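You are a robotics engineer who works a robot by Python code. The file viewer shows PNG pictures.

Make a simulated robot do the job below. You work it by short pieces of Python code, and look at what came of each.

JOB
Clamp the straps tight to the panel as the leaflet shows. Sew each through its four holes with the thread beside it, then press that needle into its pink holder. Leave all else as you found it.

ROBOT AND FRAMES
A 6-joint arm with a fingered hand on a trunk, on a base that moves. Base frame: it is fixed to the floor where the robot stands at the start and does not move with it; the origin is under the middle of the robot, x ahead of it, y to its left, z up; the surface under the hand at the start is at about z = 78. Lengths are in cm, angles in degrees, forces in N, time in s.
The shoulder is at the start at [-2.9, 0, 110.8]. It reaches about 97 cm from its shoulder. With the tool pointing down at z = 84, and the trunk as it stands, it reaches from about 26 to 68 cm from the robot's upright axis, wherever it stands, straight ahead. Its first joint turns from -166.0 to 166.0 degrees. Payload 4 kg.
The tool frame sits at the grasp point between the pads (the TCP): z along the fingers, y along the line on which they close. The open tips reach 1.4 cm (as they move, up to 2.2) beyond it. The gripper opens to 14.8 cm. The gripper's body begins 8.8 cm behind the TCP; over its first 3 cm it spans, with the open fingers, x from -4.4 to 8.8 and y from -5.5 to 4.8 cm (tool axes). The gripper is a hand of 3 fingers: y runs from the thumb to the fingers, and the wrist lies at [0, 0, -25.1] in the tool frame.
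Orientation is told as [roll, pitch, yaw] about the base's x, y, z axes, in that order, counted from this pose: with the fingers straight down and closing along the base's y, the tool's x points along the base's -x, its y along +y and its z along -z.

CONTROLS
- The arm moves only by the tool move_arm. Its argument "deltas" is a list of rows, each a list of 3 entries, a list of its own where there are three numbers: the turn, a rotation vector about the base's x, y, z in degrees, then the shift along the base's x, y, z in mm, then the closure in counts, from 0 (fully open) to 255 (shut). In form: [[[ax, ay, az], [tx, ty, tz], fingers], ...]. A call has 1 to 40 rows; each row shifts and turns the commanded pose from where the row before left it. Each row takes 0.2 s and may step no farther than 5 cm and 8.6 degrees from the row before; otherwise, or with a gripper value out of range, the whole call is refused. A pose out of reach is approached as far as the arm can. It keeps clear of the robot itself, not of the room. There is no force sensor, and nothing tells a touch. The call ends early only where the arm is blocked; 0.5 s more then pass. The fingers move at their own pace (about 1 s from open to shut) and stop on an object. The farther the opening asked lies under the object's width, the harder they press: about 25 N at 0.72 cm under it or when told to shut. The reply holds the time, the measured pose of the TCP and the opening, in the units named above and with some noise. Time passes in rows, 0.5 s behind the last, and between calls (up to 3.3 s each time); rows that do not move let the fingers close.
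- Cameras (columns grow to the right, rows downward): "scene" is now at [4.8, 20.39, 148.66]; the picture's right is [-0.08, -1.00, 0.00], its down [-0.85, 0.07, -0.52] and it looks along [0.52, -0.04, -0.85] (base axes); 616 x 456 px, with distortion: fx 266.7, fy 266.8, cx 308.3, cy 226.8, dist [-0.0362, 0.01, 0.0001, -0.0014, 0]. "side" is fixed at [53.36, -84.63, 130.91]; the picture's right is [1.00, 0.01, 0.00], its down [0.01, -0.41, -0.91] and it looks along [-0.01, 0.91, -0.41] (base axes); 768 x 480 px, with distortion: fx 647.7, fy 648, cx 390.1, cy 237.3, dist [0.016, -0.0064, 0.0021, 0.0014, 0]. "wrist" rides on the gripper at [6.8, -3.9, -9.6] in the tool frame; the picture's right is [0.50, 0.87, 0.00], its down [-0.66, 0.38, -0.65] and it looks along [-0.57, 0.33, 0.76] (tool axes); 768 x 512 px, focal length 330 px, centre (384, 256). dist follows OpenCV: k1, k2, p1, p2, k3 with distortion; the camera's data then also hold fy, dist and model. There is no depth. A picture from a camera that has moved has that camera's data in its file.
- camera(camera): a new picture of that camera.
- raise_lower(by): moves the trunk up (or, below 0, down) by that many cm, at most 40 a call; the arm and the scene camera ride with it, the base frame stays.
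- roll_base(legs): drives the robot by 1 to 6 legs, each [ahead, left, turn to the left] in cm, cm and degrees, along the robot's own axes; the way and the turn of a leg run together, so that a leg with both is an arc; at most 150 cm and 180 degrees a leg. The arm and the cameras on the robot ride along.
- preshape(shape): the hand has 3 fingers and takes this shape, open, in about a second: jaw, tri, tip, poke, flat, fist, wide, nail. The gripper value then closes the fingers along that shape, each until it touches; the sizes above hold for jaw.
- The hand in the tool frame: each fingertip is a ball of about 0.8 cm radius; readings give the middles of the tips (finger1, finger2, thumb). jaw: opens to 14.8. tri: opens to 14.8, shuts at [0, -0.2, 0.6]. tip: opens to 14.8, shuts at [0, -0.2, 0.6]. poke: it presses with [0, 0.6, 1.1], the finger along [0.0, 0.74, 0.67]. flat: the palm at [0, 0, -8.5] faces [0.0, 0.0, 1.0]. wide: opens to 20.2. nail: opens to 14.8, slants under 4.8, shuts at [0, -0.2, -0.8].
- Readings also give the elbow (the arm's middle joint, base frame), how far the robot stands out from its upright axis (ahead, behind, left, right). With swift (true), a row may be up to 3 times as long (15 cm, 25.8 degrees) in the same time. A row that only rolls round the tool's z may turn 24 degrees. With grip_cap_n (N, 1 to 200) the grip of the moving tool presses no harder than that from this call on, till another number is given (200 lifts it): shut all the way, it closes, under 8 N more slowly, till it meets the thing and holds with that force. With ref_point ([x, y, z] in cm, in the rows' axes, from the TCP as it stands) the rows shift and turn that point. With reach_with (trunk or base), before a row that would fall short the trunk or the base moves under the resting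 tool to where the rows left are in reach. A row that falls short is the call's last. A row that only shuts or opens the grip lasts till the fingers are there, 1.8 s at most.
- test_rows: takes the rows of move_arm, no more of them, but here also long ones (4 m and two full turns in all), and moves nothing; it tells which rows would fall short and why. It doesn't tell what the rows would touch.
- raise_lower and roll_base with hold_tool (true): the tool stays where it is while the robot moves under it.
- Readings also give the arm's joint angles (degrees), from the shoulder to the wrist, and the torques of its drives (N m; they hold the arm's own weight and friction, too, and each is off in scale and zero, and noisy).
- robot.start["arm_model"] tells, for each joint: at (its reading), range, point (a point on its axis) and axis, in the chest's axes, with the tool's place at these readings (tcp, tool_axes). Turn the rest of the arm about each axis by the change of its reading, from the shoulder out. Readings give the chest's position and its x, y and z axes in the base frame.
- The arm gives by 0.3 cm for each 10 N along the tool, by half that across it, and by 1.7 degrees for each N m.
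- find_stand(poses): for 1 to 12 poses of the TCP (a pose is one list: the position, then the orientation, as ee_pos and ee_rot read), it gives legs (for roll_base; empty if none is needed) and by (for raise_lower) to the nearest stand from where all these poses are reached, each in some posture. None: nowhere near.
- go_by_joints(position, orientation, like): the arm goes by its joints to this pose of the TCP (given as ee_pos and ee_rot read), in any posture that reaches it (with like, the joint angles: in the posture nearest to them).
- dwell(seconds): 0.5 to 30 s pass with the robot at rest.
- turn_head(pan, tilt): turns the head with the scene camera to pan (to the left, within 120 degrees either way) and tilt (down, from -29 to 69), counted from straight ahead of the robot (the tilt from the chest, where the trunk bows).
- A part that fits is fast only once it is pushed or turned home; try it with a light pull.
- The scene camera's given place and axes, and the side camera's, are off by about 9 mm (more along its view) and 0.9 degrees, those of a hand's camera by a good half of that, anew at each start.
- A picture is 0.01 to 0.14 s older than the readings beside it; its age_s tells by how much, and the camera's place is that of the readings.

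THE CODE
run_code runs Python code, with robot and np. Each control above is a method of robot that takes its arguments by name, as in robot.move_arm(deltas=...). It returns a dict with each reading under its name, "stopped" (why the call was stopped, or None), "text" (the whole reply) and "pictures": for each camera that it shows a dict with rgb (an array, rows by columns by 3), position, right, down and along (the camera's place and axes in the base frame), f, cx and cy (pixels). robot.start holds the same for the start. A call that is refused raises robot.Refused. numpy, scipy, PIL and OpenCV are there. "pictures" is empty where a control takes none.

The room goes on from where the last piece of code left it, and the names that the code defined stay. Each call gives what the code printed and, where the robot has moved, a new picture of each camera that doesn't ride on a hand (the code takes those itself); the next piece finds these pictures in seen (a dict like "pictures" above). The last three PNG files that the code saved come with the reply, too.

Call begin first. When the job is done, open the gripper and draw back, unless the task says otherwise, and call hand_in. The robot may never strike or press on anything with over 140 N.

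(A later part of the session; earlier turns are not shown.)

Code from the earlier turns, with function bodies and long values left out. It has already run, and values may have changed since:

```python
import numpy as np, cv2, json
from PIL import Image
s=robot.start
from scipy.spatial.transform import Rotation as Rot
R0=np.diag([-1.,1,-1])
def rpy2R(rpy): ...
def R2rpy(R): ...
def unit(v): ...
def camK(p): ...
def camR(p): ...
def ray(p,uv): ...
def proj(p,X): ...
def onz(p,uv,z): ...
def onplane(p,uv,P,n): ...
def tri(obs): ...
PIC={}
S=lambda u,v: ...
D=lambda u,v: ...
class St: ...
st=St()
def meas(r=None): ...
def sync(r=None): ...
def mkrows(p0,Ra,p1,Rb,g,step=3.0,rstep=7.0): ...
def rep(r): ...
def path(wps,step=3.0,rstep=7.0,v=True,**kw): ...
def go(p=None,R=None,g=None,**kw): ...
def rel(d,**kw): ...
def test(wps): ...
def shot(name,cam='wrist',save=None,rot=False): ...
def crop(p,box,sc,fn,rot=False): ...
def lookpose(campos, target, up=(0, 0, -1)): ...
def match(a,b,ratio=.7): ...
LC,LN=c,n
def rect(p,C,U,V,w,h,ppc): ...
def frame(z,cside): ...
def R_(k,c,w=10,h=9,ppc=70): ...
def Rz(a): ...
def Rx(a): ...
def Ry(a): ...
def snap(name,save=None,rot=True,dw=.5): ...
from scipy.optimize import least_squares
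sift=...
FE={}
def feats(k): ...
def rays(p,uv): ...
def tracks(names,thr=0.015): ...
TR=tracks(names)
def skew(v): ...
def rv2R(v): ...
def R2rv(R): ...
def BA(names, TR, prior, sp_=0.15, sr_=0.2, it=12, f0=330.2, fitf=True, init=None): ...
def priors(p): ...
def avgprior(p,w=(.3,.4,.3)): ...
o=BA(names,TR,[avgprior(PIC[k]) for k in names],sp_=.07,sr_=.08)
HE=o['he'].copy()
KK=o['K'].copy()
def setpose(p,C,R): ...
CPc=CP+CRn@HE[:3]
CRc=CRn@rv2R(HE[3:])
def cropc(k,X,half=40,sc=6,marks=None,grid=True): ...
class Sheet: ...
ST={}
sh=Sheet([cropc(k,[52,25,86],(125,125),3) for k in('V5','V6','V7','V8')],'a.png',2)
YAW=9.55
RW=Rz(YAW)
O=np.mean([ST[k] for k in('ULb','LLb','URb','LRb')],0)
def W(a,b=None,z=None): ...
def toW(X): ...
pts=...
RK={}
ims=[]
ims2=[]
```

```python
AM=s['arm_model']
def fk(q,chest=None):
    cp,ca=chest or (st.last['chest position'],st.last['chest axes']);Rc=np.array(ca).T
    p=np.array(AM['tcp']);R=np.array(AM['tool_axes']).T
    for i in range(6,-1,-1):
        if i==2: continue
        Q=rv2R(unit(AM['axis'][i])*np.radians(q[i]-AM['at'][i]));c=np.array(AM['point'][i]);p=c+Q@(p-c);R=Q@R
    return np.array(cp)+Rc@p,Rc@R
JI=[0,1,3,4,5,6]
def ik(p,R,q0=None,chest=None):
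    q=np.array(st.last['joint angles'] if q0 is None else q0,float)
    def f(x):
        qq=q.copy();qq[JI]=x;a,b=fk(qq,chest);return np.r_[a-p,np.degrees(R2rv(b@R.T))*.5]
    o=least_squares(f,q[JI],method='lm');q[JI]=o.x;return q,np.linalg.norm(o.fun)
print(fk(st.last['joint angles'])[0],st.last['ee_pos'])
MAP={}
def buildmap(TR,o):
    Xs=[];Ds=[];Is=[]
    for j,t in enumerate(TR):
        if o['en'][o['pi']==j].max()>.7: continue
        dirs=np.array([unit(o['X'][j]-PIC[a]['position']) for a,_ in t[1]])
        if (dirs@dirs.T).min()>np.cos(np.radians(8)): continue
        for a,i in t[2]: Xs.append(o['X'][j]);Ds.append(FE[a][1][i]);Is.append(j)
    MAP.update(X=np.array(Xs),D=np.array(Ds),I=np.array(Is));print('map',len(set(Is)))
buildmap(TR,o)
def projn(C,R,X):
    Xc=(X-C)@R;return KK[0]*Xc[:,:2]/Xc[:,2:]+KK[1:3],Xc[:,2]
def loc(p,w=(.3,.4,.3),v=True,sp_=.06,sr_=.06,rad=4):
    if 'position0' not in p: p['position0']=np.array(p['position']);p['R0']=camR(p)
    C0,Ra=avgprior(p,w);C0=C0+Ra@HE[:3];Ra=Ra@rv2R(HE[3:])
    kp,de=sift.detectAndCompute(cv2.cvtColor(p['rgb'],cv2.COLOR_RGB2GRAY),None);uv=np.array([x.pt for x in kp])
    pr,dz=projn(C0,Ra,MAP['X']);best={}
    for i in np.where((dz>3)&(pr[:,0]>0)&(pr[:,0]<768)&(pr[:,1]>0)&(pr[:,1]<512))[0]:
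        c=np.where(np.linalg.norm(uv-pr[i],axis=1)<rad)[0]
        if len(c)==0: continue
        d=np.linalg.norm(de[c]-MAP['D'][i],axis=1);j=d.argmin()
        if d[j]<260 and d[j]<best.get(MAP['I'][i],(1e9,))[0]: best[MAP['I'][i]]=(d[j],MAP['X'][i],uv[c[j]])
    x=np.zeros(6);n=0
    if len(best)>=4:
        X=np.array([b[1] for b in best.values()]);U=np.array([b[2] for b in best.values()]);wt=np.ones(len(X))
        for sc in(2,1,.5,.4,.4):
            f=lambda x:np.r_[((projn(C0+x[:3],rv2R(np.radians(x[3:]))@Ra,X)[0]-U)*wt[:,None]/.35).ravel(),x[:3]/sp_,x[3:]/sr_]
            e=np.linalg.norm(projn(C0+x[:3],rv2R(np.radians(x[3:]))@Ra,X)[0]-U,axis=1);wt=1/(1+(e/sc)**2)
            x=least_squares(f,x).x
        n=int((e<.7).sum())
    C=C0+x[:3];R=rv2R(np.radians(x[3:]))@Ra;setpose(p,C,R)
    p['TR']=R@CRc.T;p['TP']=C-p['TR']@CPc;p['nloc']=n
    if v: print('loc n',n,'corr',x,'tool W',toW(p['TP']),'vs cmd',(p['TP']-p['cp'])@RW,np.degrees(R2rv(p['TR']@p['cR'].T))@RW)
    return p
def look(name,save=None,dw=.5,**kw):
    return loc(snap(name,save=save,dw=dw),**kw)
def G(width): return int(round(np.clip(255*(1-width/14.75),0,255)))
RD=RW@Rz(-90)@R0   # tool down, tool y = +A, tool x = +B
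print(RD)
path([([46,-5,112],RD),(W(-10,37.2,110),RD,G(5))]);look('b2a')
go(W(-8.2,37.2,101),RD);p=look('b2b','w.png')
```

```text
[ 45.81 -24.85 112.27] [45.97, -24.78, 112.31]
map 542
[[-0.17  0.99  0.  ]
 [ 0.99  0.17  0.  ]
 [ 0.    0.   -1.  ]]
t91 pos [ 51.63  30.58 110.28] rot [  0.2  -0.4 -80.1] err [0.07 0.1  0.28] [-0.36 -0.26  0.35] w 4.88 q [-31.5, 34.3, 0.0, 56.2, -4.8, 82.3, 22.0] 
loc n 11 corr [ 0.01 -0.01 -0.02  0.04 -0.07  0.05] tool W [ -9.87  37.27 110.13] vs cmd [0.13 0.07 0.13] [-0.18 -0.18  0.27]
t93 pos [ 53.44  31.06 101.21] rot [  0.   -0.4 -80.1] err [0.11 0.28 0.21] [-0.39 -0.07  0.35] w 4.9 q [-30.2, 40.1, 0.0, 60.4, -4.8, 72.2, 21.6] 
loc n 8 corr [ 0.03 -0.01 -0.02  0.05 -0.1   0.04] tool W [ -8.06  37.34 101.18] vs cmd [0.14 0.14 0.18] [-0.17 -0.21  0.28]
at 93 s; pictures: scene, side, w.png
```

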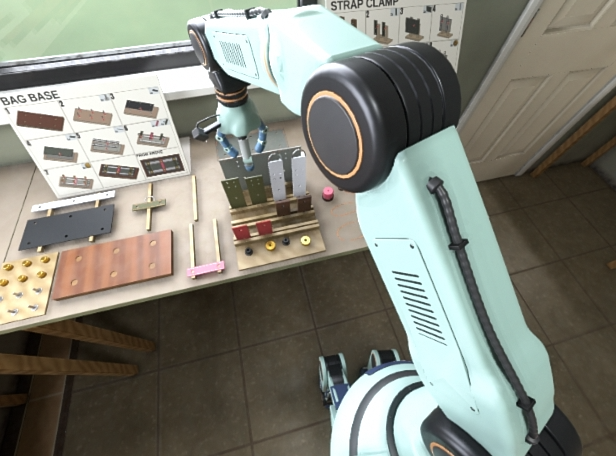

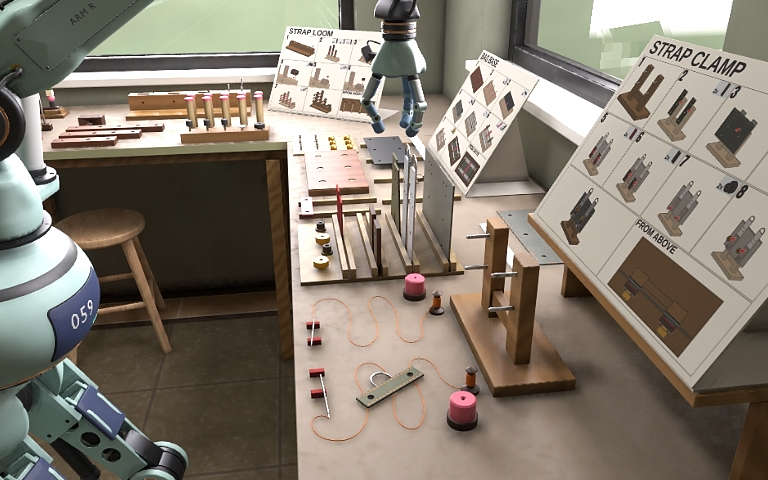

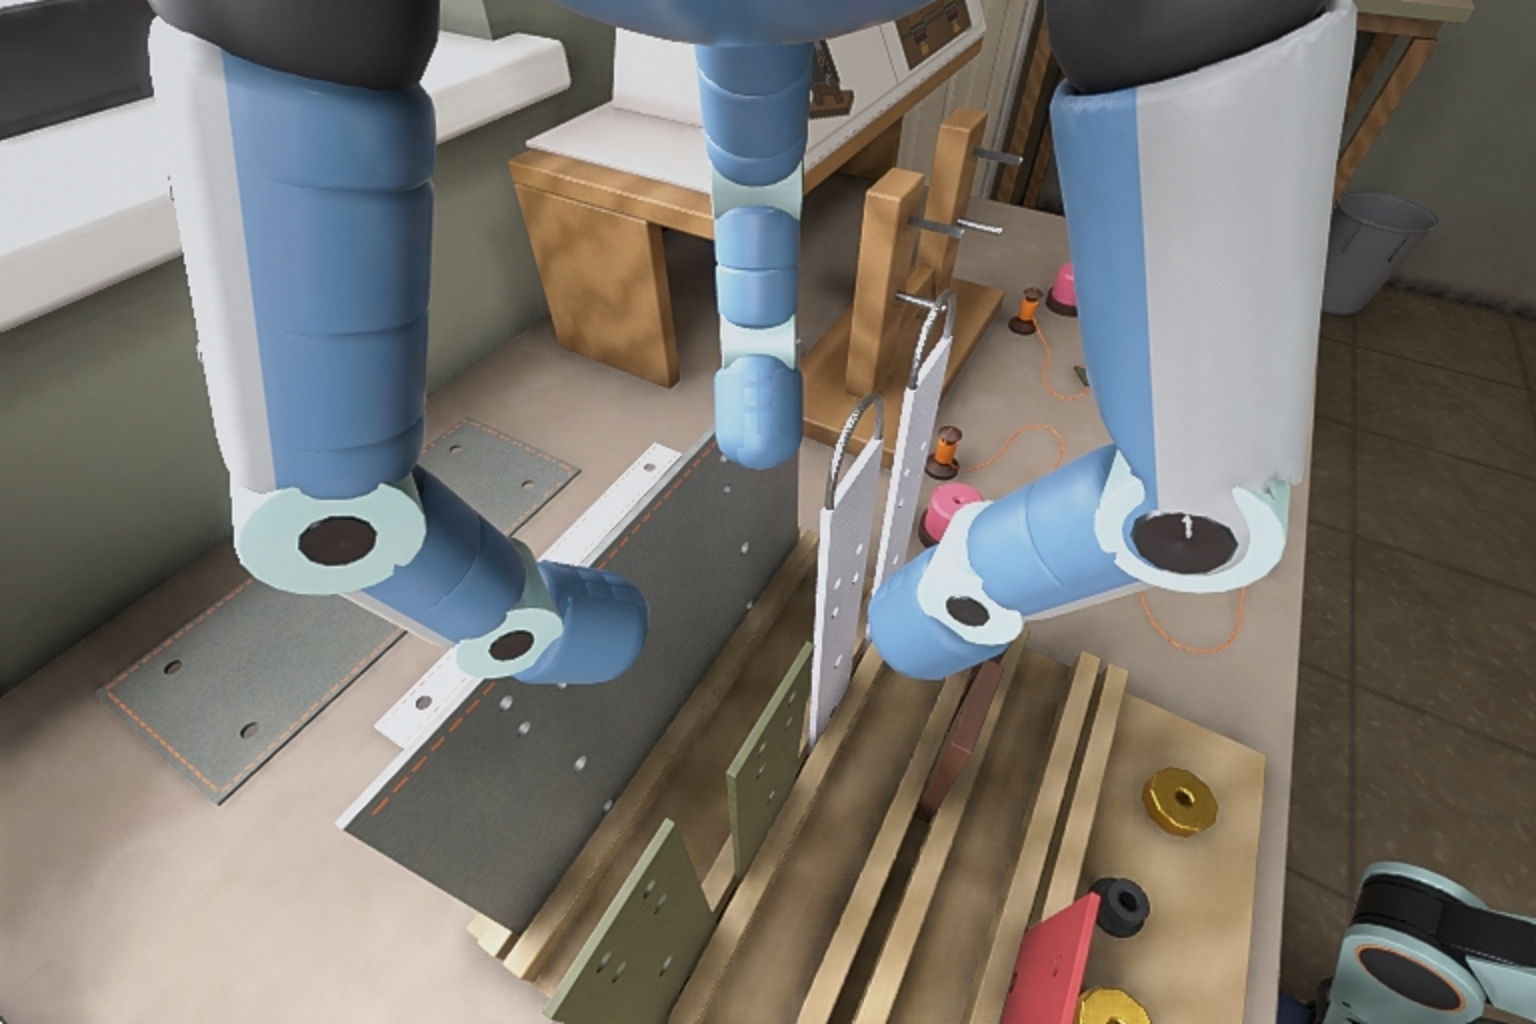

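```python
def servo(P,R,n=1,name='tmp',w=(.4,.4,.2)):
    # bring the seen tool pose to (P,R)
    for i in range(n):
        p=look(name,w=w);go(st.p+(P-p['TP']),R@p['TR'].T@st.R,v=False)
def recenter(p,k=1.):
    # make my book-keeping of the command agree with the seen pose
    st.p=st.p+k*(p['TP']-p['cp']);st.R=rv2R(k*R2rv(p['TR']@p['cR'].T))@st.R
recenter(PIC['b2b'],.8)
go(W(-8.09,37.18,97),RD,G(2.2))
go(W(-8.09,37.18,91.8),step=1.5);p=look('b2c','w.png')
go(g=255,grip_cap_n=20);p=look('b2d');print(st.last['fingertips'],st.last['grip_width'])
go(W(-8.09,37.18,96),step=1.0);p=look('b2e','w2.png');print(st.last['fingertips'],st.last['grip_width'])
```

```text
t94 pos [53.28 30.77 96.95] rot [  0.1  -0.4 -80.1] err [-0.17 -0.01 -0.05] [-0.38 -0.17  0.35] w 2.47 q [-29.8, 41.8, 0.0, 64.4, -4.9, 66.5, 21.7] 
t95 pos [53.23 30.68 91.74] rot [  0.1  -0.4 -80.1] err [-0.22 -0.1  -0.06] [-0.38 -0.17  0.35] w 2.17 q [-29.5, 45.2, 0.0, 66.8, -5.1, 60.7, 21.8] 
loc n 3 corr [ 0.02 -0.01 -0.02  0.06 -0.09  0.04] tool W [-8.16 37.16 91.74] vs cmd [-0.07 -0.02 -0.06] [-0.15 -0.19  0.26]
t97 pos [53.27 30.65 91.75] rot [  0.1  -0.3 -80.1] err [-0.18 -0.13 -0.05] [-0.28 -0.15  0.35] w 0.29 q [-29.4, 45.2, 0.0, 66.7, -5.1, 60.7, 21.8] 
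loc n 2 corr [ 0.03  0.   -0.02  0.05 -0.08  0.05] tool W [-8.15 37.17 91.73] vs cmd [-0.06 -0.01 -0.07] [-0.16 -0.17  0.28]
[[0.48, 0.53, 0.49], [-0.51, 0.51, 0.41], [-0.03, -0.78, 0.55]] 0.18
t99 pos [53.27 30.76 95.9 ] rot [ -0.2  -0.1 -80.5] err [-0.18 -0.02 -0.1 ] [-0.13  0.18 -0.05] w 0.19 q [-29.7, 42.7, 0.0, 64.4, -4.6, 65.8, 21.9] 
loc n 3 corr [-0.01  0.01 -0.01  0.06 -0.01 -0.03] tool W [-8.18 37.21 95.93] vs cmd [-0.09  0.03 -0.07] [ 0.01  0.04 -0.04]
[[0.48, 0.53, 0.49], [-0.51, 0.51, 0.41], [-0.03, -0.78, 0.55]] 0.19
at 99 s; pictures: scene, side, w.png, w2.png
```

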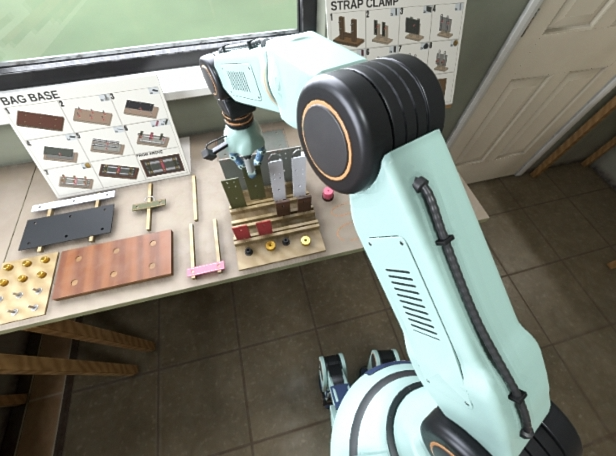

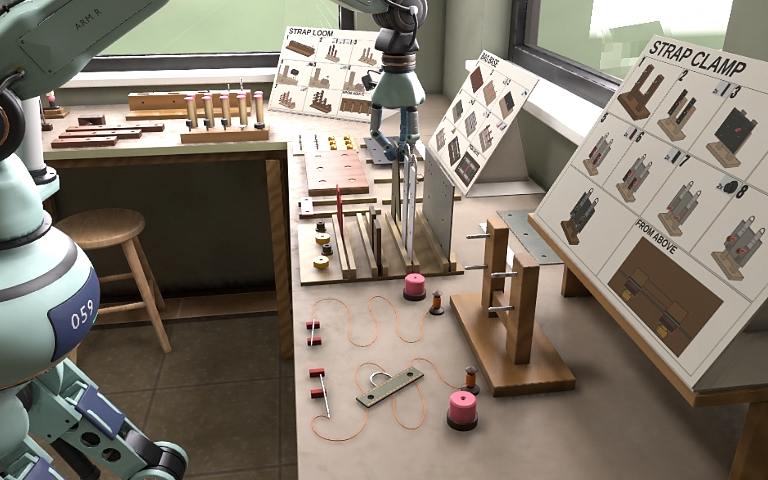

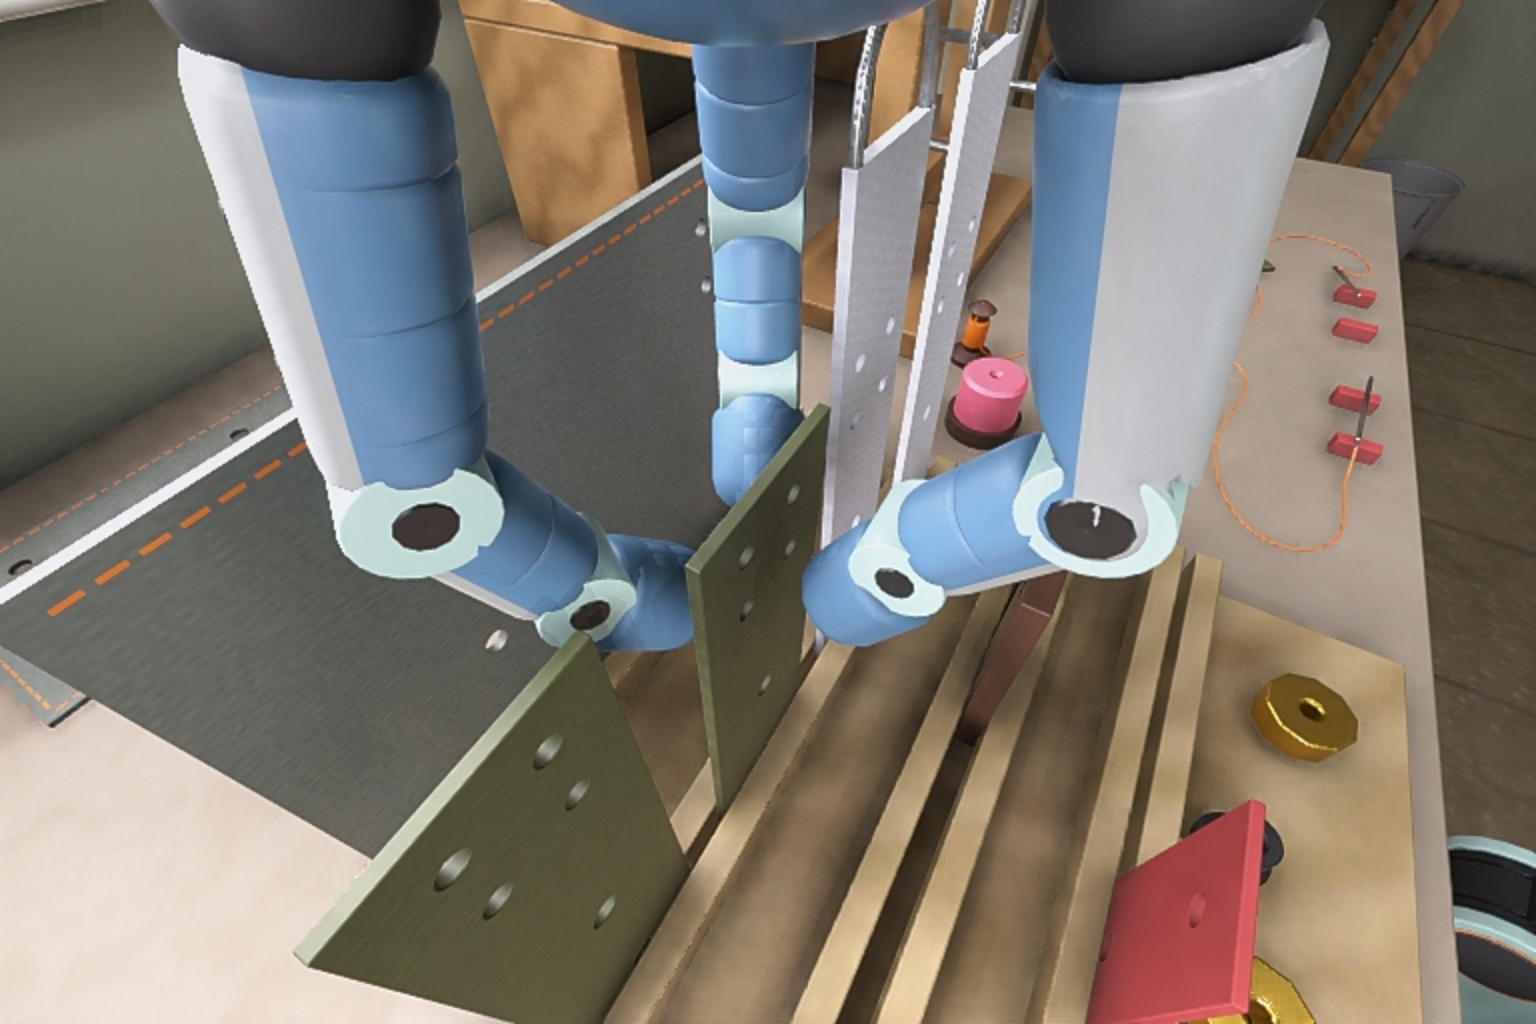

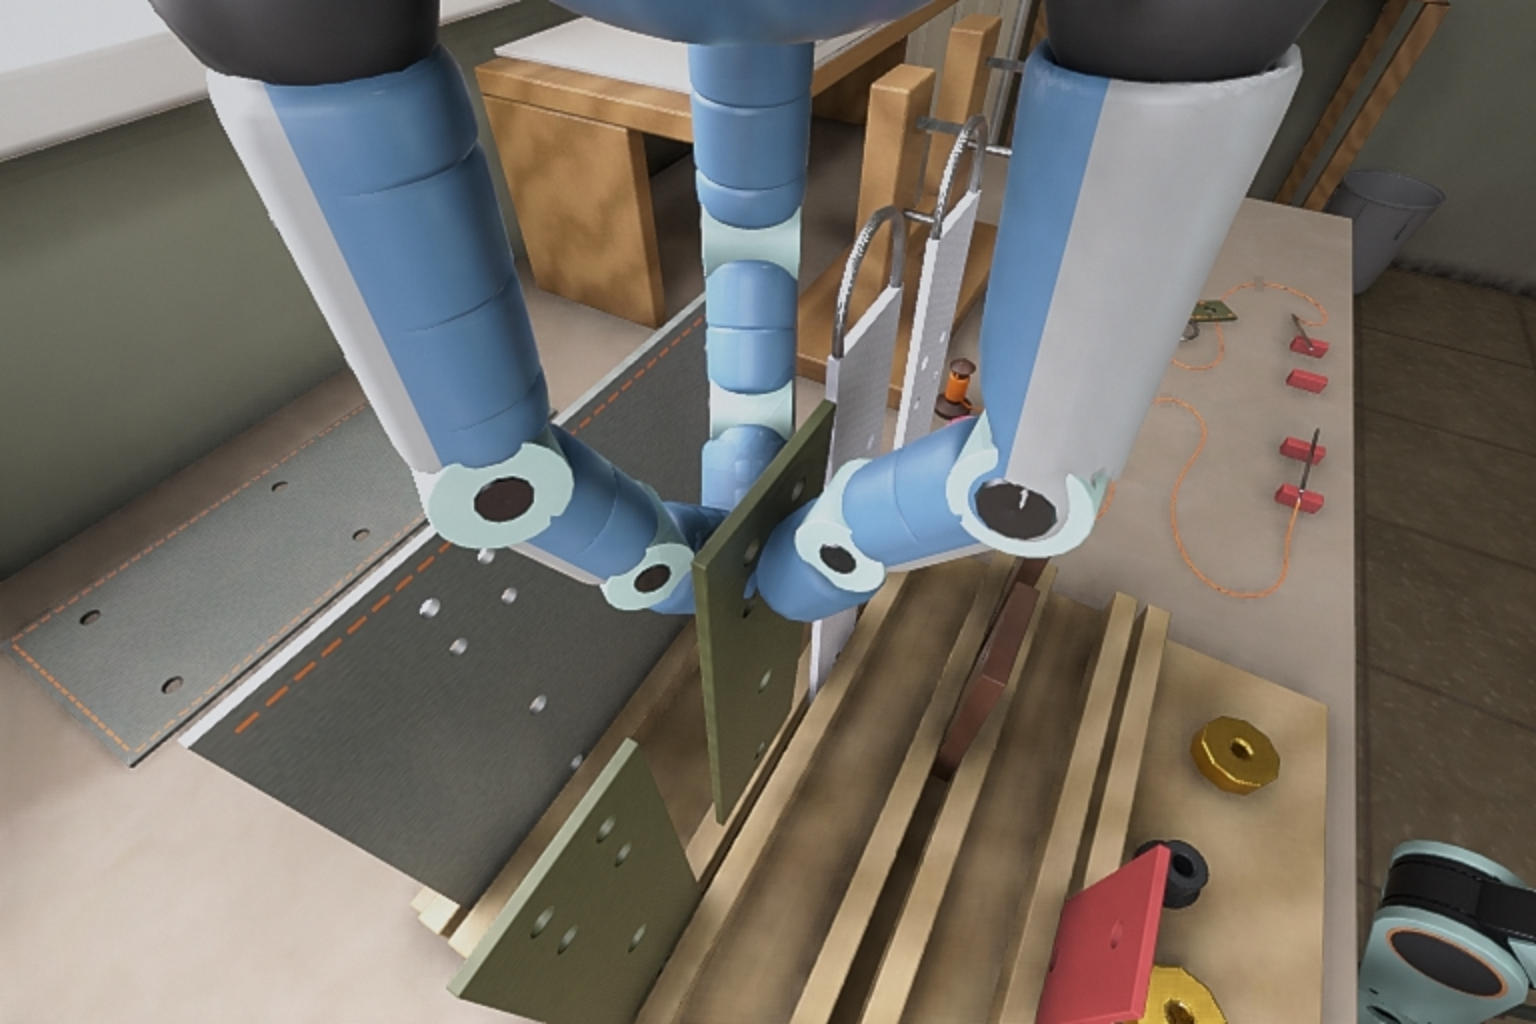

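```python
path([(W(-8.1,37.2,104),RD),(W(-14,35,104),RD),(W(-14,-6,104),RD),(W(-7,-6,98.9),RD)],v=False)
go(W(-4.4,-6,98.9),step=1.5);p=look('b2f');shot('b2fs','side')
PINS=np.array([W(a,b,z) for a in(-3.25,0) for b in(6,-6) for z in(92.5,87.5)])
sh=Sheet([cropc(p,(390,200),(100,130),5,marks=PINS)],'a.png')
sh2=Sheet([cropc('b2fs',W(-3,-6,93),(60,80),6,marks=PINS)],'b.png')
```

```text
t105 pos [ 64.27 -11.07  98.71] rot [ -0.2  -0.1 -80.4] err [ 0.02  0.12 -0.19] [-0.13  0.18  0.05] w 0.19 q [9.8, 48.6, 0.0, 46.2, 1.4, 77.0, -19.5] 
loc n 10 corr [ 0.02 -0.02 -0.05 -0.01 -0.    0.02] tool W [-4.42 -5.94 98.76] vs cmd [-0.02  0.06 -0.14] [-0.08  0.01 -0.02]
at 106 s; pictures: scene, side, a.png, b.png
```

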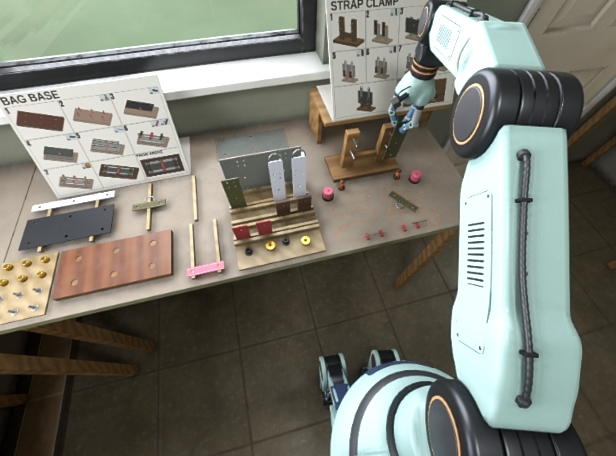

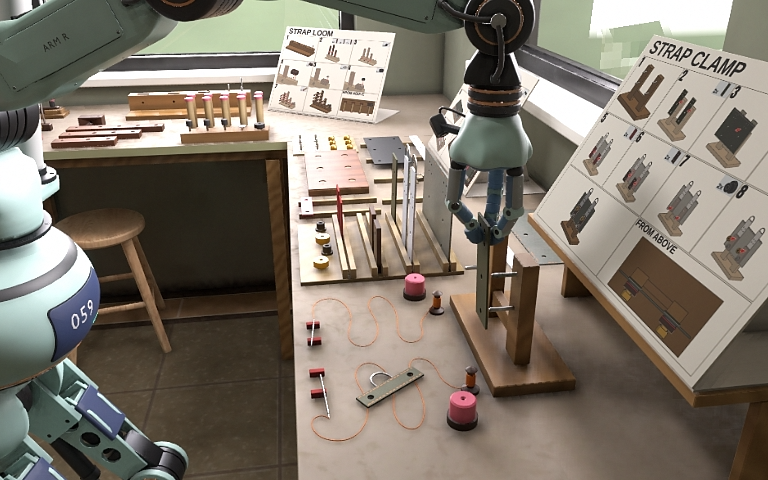

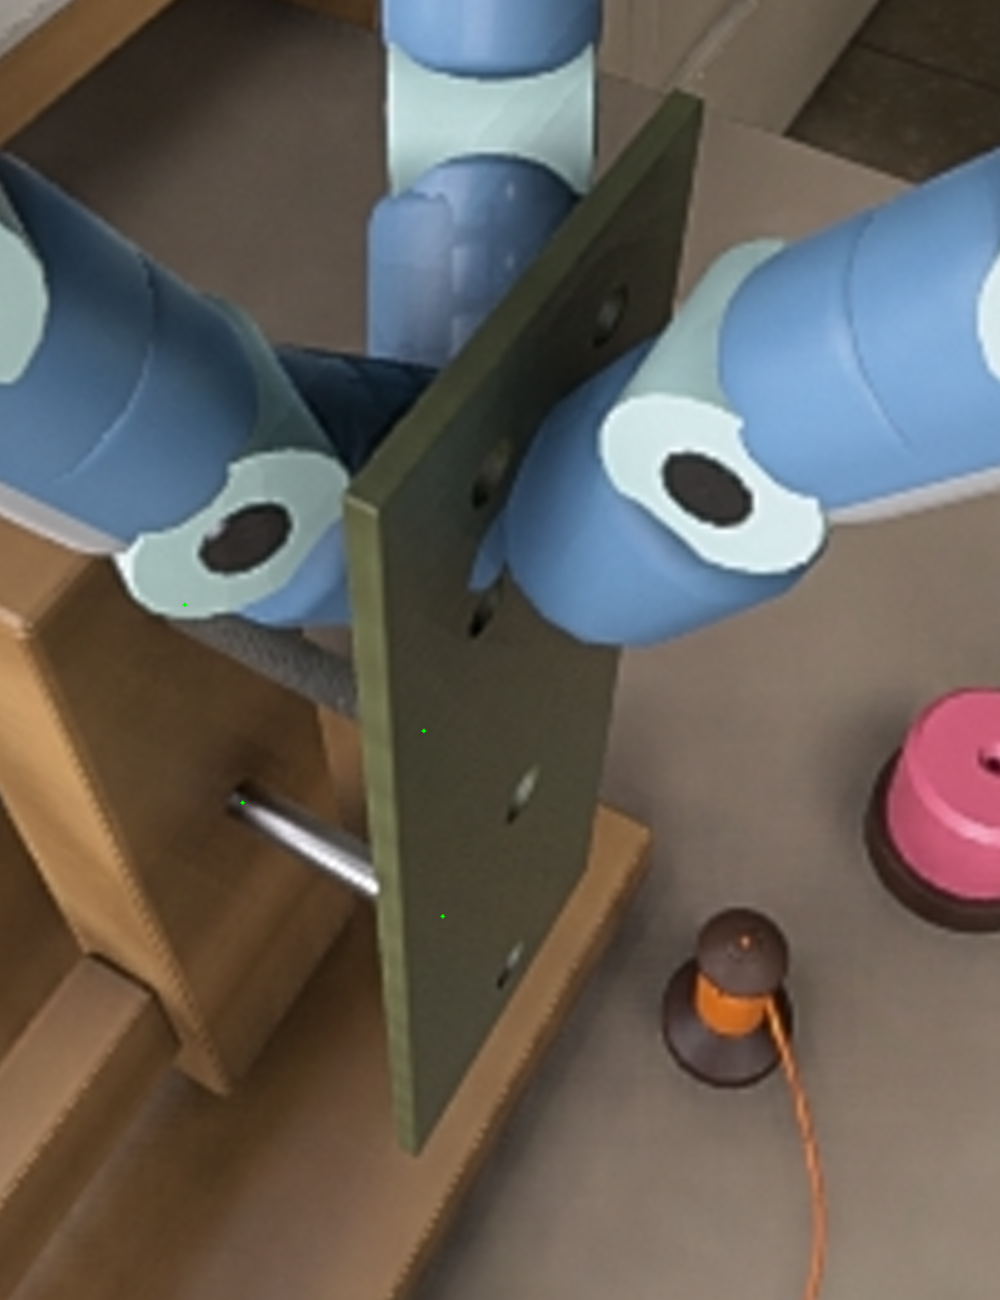

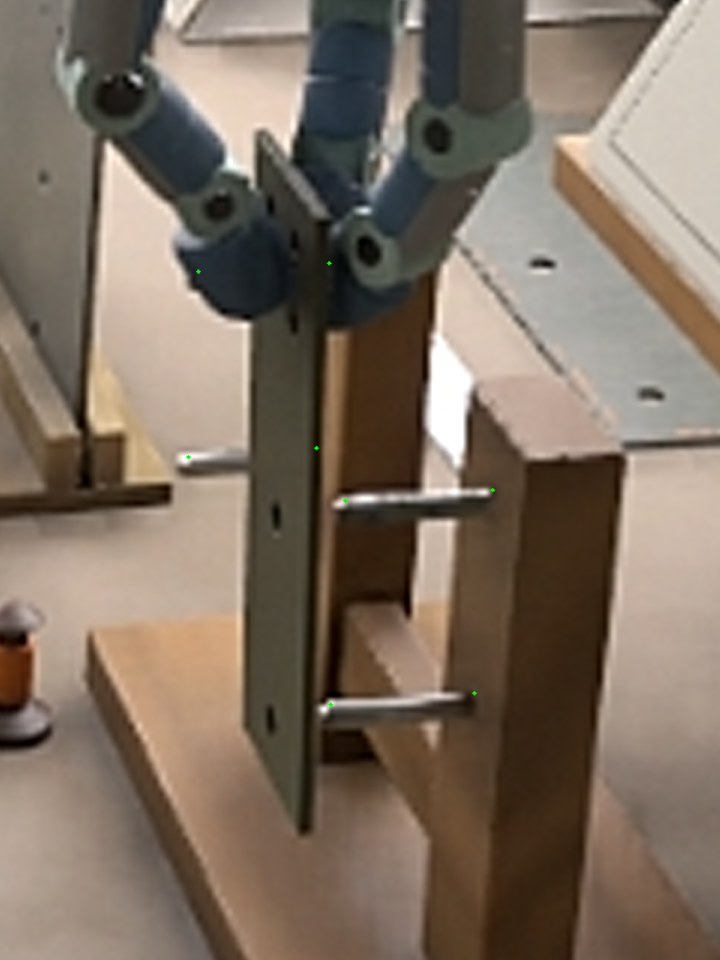

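```python
def fitpose(obs,P0,R0_,sig=(.3,3),v=True,px=.4):
    # obs: list of (model point, (pic,uv)); prior pose P0,R0_
    def f(x):
        R=rv2R(np.radians(x[3:]))@R0_
        return np.r_[np.concatenate([(proj(p,P0+x[:3]+R@np.array(m,float))-uv)/px for m,(p,uv) in obs]),x[:3]/sig[0],x[3:]/sig[1]]
    o=least_squares(f,np.zeros(6),loss='soft_l1');x=o.x;cov=np.linalg.inv(o.jac.T@o.jac)
    P,R=P0+x[:3],rv2R(np.radians(x[3:]))@R0_
    if v: print('pose W',toW(P),'rot W',np.degrees(R2rv(RW.T@R)),'sd',np.sqrt(np.diag(cov)),'res',(o.fun[:-6]*px).round(1).tolist())
    return P,R
obs=[((0,2.3,7.95),sh(379,512)),((0,-2.3,7.95),sh(703,101)),((0,2.3,-6.7),sh(417,1156)),((0,-2.3,-6.7),sh(588,868)),((0,0,0),sh(522,793)),((0,0,-5),sh(511,966)),((0,.9,6.8),sh(492,474)),((0,-.9,6.8),sh(612,314)),((0,.9,5),sh(485,611))]
P,R=fitpose(obs,W(-4.7,-6,92.4),RW)
print(toW(P+R@[0,0,-5]))
sh3=Sheet([cropc(k,W(-15,-4,78),(150,100),2.5) for k in('V4','V3','V2','V1')],'a.png',2)
```

```text
pose W [-4.51 -5.97 92.35] rot W [ 0.17 -2.34 -0.2 ] sd [0.03 0.03 0.05 0.15 0.14 0.32] res [0.1, -1.3, -0.4, -0.1, -0.1, -1.1, 0.2, -0.3, -0.2, 0.3, 0.1, 0.8, 0.2, 0.3, 0.5, -0.1, -0.4, 1.2]
[-4.31 -5.96 87.36]
at 106 s; pictures: a.png
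```

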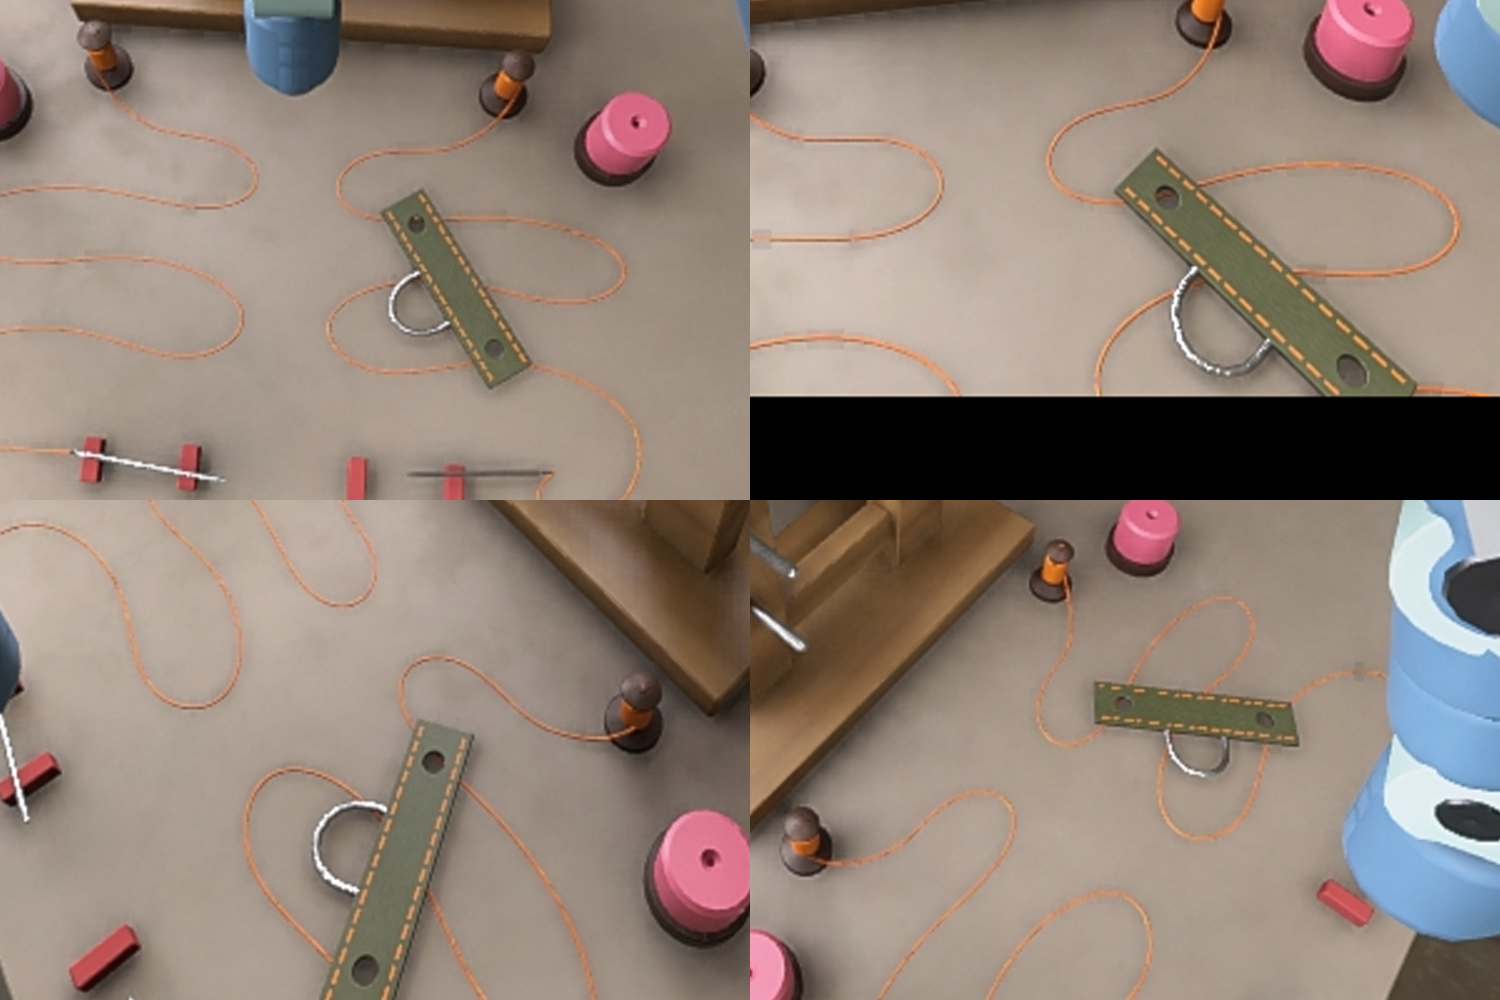

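```python
pts=dict(holR=[(637,122),(1372,9),(710,858),(1152,514)],spR=[(519,63),(643,686),(1061,549)],tabh1=[(416,223),(1166,197),(433,761),(1123,704)],tabh2=[(493,348),(1352,370),(365,969),(1265,719)],
 tabc1=[(422,188),(1158,147),(474,735),(1095,681)],tabc2=[(381,212),(1114,189),(420,719),(1094,722)],tabc3=[(490,388),(1298,744)],tabc4=[(532,365),(1418,389),(1292,702)],ring=[(392,317),(1185,355),(316,840),(1195,774)],nLtip=[(224,481),(27,821)],spL=[(93,34),(802,820)])
for k,v in pts.items(): X,e=sh3.tri(*v);RK[k]=toW(X);print(k,toW(X),np.abs(e).max())
Q=lambda u,v:(767.5-u/2-.25,511.5-v/2-.25)
for k,v in dict(holL=[('V3',Q(437,787)),('V4',Q(500,328)),('V6',Q(1039,562))],nLeye=[('V4',Q(583,630)),('V6',Q(1226,860))],nLtip2=[('V4',Q(704,653)),('V6',Q(1375,879))]).items():
    X,e=tri([(PIC[a],u) for a,u in v]);RK[k]=toW(X);print(k,toW(X),np.abs(e).max())
SD=[(W(RK['holL']),D(405,741)),(W(RK['holR']),D(549,1104)),(ST['ULt'],D(562,621)),(ST['LLt'],D(558,712)),(ST['URt'],sh2(340,505)[1]),(ST['LRt'],sh2(326,711)[1]),(ST['URb'],sh2(490,499)[1]),(ST['LRb'],sh2(470,702)[1]),(ST['bFL'],D(511,799)),(ST['bFR'],D(640,1072)),(W(RK['nut2']),D(124,688)),(W(RK['nut1']),D(127,617)),(W(RK['tabh1']),D(391,1032)),(W(RK['tabh2']),D(273,1101)),(W(RK['p_TR']),D(522,470)),(onplane(PIC['L1'],Q(383,287),LC,LN),D(1095,80)),(onplane(PIC['L1'],Q(381,790),LC,LN),D(771,553)),(onplane(PIC['L1'],Q(822,771),LC,LN),D(984,764)),(onplane(PIC['L1'],Q(1106,762),LC,LN),D(1197,982))]
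def calib(p0,SD):
    def mk(x):
        p=dict(p0);p['position']=p0['position']+x[:3];R=rv2R(np.radians(x[3:]))@Rot.from_matrix(camR(p0)).as_matrix();p['right'],p['down'],p['along']=R.T;return p
    o=least_squares(lambda x:np.r_[(proj(mk(x),[a for a,b in SD])-np.array([b for a,b in SD])).ravel()/.5,x/1.],np.zeros(6),loss='soft_l1');print(o.x,(o.fun[:-6]*.5).round(1).tolist());return mk(o.x)
SIDE=calib(PIC['d0'],SD)
def side(name):
    p=shot(name,'side')
    for k in('position','right','down','along'):p[k]=SIDE[k]
    return p
for k in('position','right','down','along'):PIC['b2fs'][k]=SIDE[k]
obs+=[((0,0,0),sh2(276,517)),((0,0,-5),sh2(271,718)),((0,2.3,7.95),sh2(256,133))]
P,R=fitpose(obs,W(-4.7,-6,92.4),RW);print(toW(P+R@[0,0,-5]))
```

```text
holR [ -8.94 -15.48  81.4 ] 0.4
spR [ -6.42 -10.01  81.46] 0.8
tabh1 [-13.56  -5.94  78.32] 0.4
tabh2 [-19.4   -9.85  78.39] 0.5
tabc1 [-11.72  -6.2   78.29] 0.4
tabc2 [-12.97  -4.21  78.11] 0.5
tabc3 [-21.27  -9.71  78.35] 0.1
tabc4 [-20.08 -11.61  78.43] 1.0
ring [-18.28  -5.11  77.92] 3.3
nLtip [-26.42   2.16  78.62] 0.3
spL [-6.43  9.94 81.55] 0.4
holL [-9.04 15.39 81.6 ] 0.6
nLeye [-25.6    9.05  78.86] 0.3
nLtip2 [-26.39   2.11  79.08] 0.2
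[-0.03  0.06 -0.24  0.21 -0.24 -0.02] [-0.7, -0.4, -0.1, -1.2, 0.4, -0.1, 0.0, 0.7, 0.2, 1.2, -0.3, 0.6, -0.7, -0.4, -0.7, -0.4, 0.2, -0.4, 1.6, -0.4, 0.1, 0.7, 0.7, 0.6, -0.1, -0.1, -0.4, -1.2, -0.4, -0.2, -0.8, -0.1, 0.6, 0.1, 0.2, 0.3, 1.0, 1.7]
pose W [-4.53 -5.96 92.37] rot W [ 0.18 -2.32 -0.14] sd [0.02 0.02 0.03 0.14 0.13 0.31] res [0.1, -1.4, -0.5, -0.0, -0.1, -1.3, 0.1, -0.5, -0.3, 0.1, 0.1, 0.5, 0.1, 0.2, 0.5, -0.1, -0.5, 1.0, 0.6, -0.1, 0.5, 0.3, 0.3, -0.6]
[-4.32 -5.94 87.37]
at 106 s; pictures: none, as the robot has not moved
```

```python
def sethold(P,R,p):
    st.Ph=p['cR'].T@(P-p['cp']);st.Rh=p['cR'].T@R
def toolfor(P,R=None):
    R=RW if R is None else R
    Rt=R@st.Rh.T;return P-Rt@st.Ph,Rt
def place(P,R=None,**kw): return go(*toolfor(P,R),**kw)
def both(name,c=(390,200),hw=(100,130),sc=4,X=None,marks=None,hs=(60,80),ss=6.5):
    global sh,sh2
    p=look(name);d=side(name+'s')
    a=cropc(p,c,hw,sc,marks=marks);b=cropc(d,st.p+[0,0,-5] if X is None else X,(hs[0],a[0].shape[0]/2/ss),ss,marks=marks)
    im=np.hstack([a[0],b[0][:a[0].shape[0]] if b[0].shape[0]>=a[0].shape[0] else np.pad(b[0],((0,a[0].shape[0]-b[0].shape[0]),(0,0),(0,0)))]);Image.fromarray(im).save('a.png');w=a[0].shape[1]
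    sh=lambda x,y:(a[2],a[1]@[x,y,1]) if x<w else (b[2],b[1]@[x-w,y,1])
    return p
sethold(P,R,PIC['b2f'])
place(W(-4.2,-6,92.5));place(W(-2.6,-6,92.5),step=.25);both('b2g',marks=PINS);print(st.last['fingertips'])
```

```text
t106 pos [ 64.67 -11.13  98.95] rot [ -2.1  -0.1 -80.5] err [-0.16 -0.02 -0.07] [ 0.12 -0.21 -0.2 ] w 0.21 q [9.4, 52.7, 0.0, 37.8, 0.6, 83.1, -19.0] 
t108 pos [ 66.36 -10.83  99.  ] rot [ -2.3  -0.1 -80.5] err [-0.05  0.01 -0.02] [ 0.08 -0.01 -0.2 ] w 0.21 q [8.9, 61.1, 0.0, 20.7, 0.5, 92.0, -18.3] 
loc n 6 corr [ 0.03  0.05 -0.02  0.05 -0.04  0.02] tool W [-2.22 -5.93 98.97] vs cmd [-0.01  0.09 -0.05] [ 0.11 -0.11 -0.14]
[[0.48, 0.53, 0.49], [-0.51, 0.51, 0.41], [-0.03, -0.78, 0.55]]
at 108 s; pictures: scene, side, a.png
```

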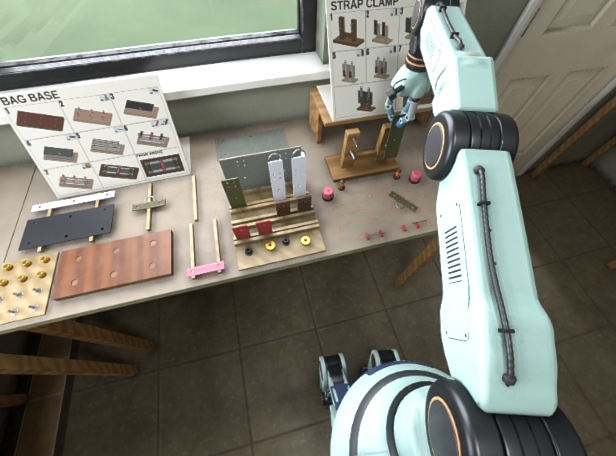

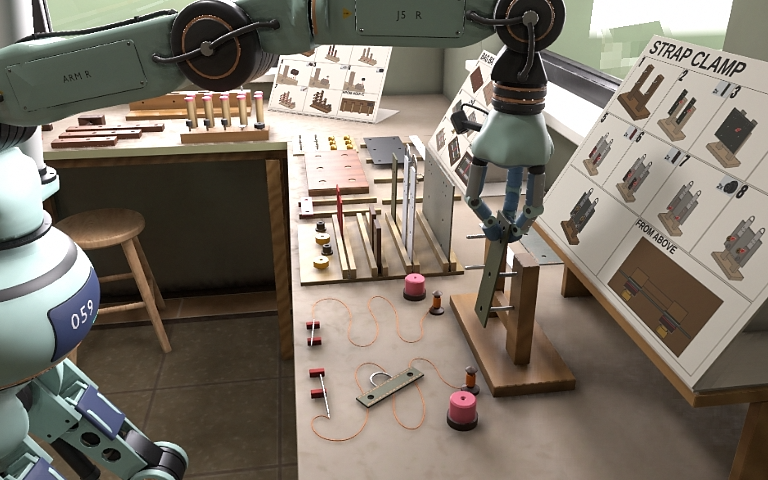

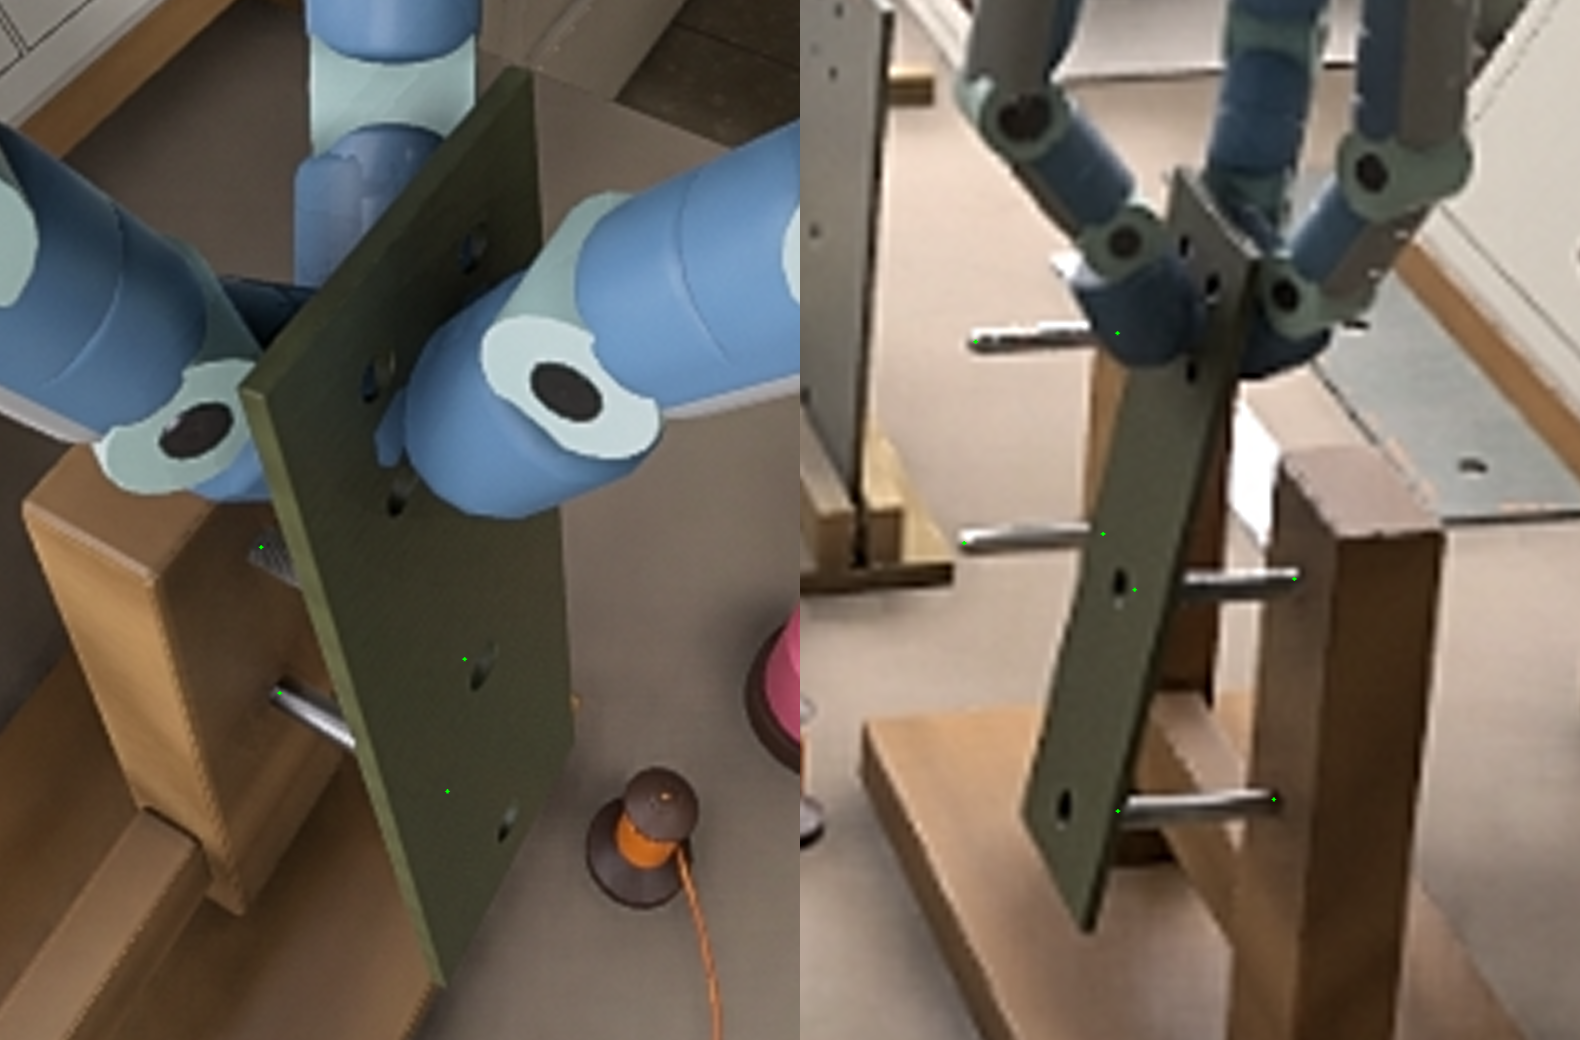

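```python
obs=[((0,2.3,7.95),sh(263,398)),((0,-2.3,7.95),sh(532,72)),((0,2.3,-6.7),sh(445,987)),((0,-2.3,-6.7),sh(574,742)),((0,0,0),sh(484,667)),((0,0,-5),sh(508,825)),((0,.9,6.8),sh(377,375)),((0,-.9,6.8),sh(473,247)),((0,0,0),sh(1120,584)),((0,0,-5),sh(1064,806)),((0,2.3,-6.7),sh(1022,820)),((0,-2.3,-6.7),sh(1084,932))]
P,R=fitpose(obs,W(-3.5,-6,92.4),RW,sig=(.5,15))
place(W(-5,-6,92.5),step=.4);both('b2h',marks=PINS)
```

```text
pose W [-3.52 -6.   92.66] rot W [-0.36  9.18 -0.52] sd [0.01 0.02 0.03 0.16 0.14 0.27] res [0.0, -1.0, -0.2, 0.2, -0.1, -1.0, -0.1, -0.5, 0.3, 0.9, 0.2, 1.5, 0.1, 0.3, -0.0, -0.0, 0.2, -0.2, 0.5, -0.1, -0.4, 0.2, -0.5, 1.1]
t110 pos [ 64.02 -11.27  98.97] rot [ -2.1  -0.1 -80.6] err [-0.02 -0.03 -0.05] [ 0.12 -0.21 -0.3 ] w 0.21 q [9.6, 50.7, 0.0, 41.7, 0.7, 81.2, -19.2] 
loc n 8 corr [ 0.07  0.04 -0.01  0.05 -0.05  0.02] tool W [-4.54 -5.99 98.99] vs cmd [ 0.07  0.02 -0.03] [ 0.08 -0.23 -0.17]
at 111 s; pictures: scene, side, a.png
```

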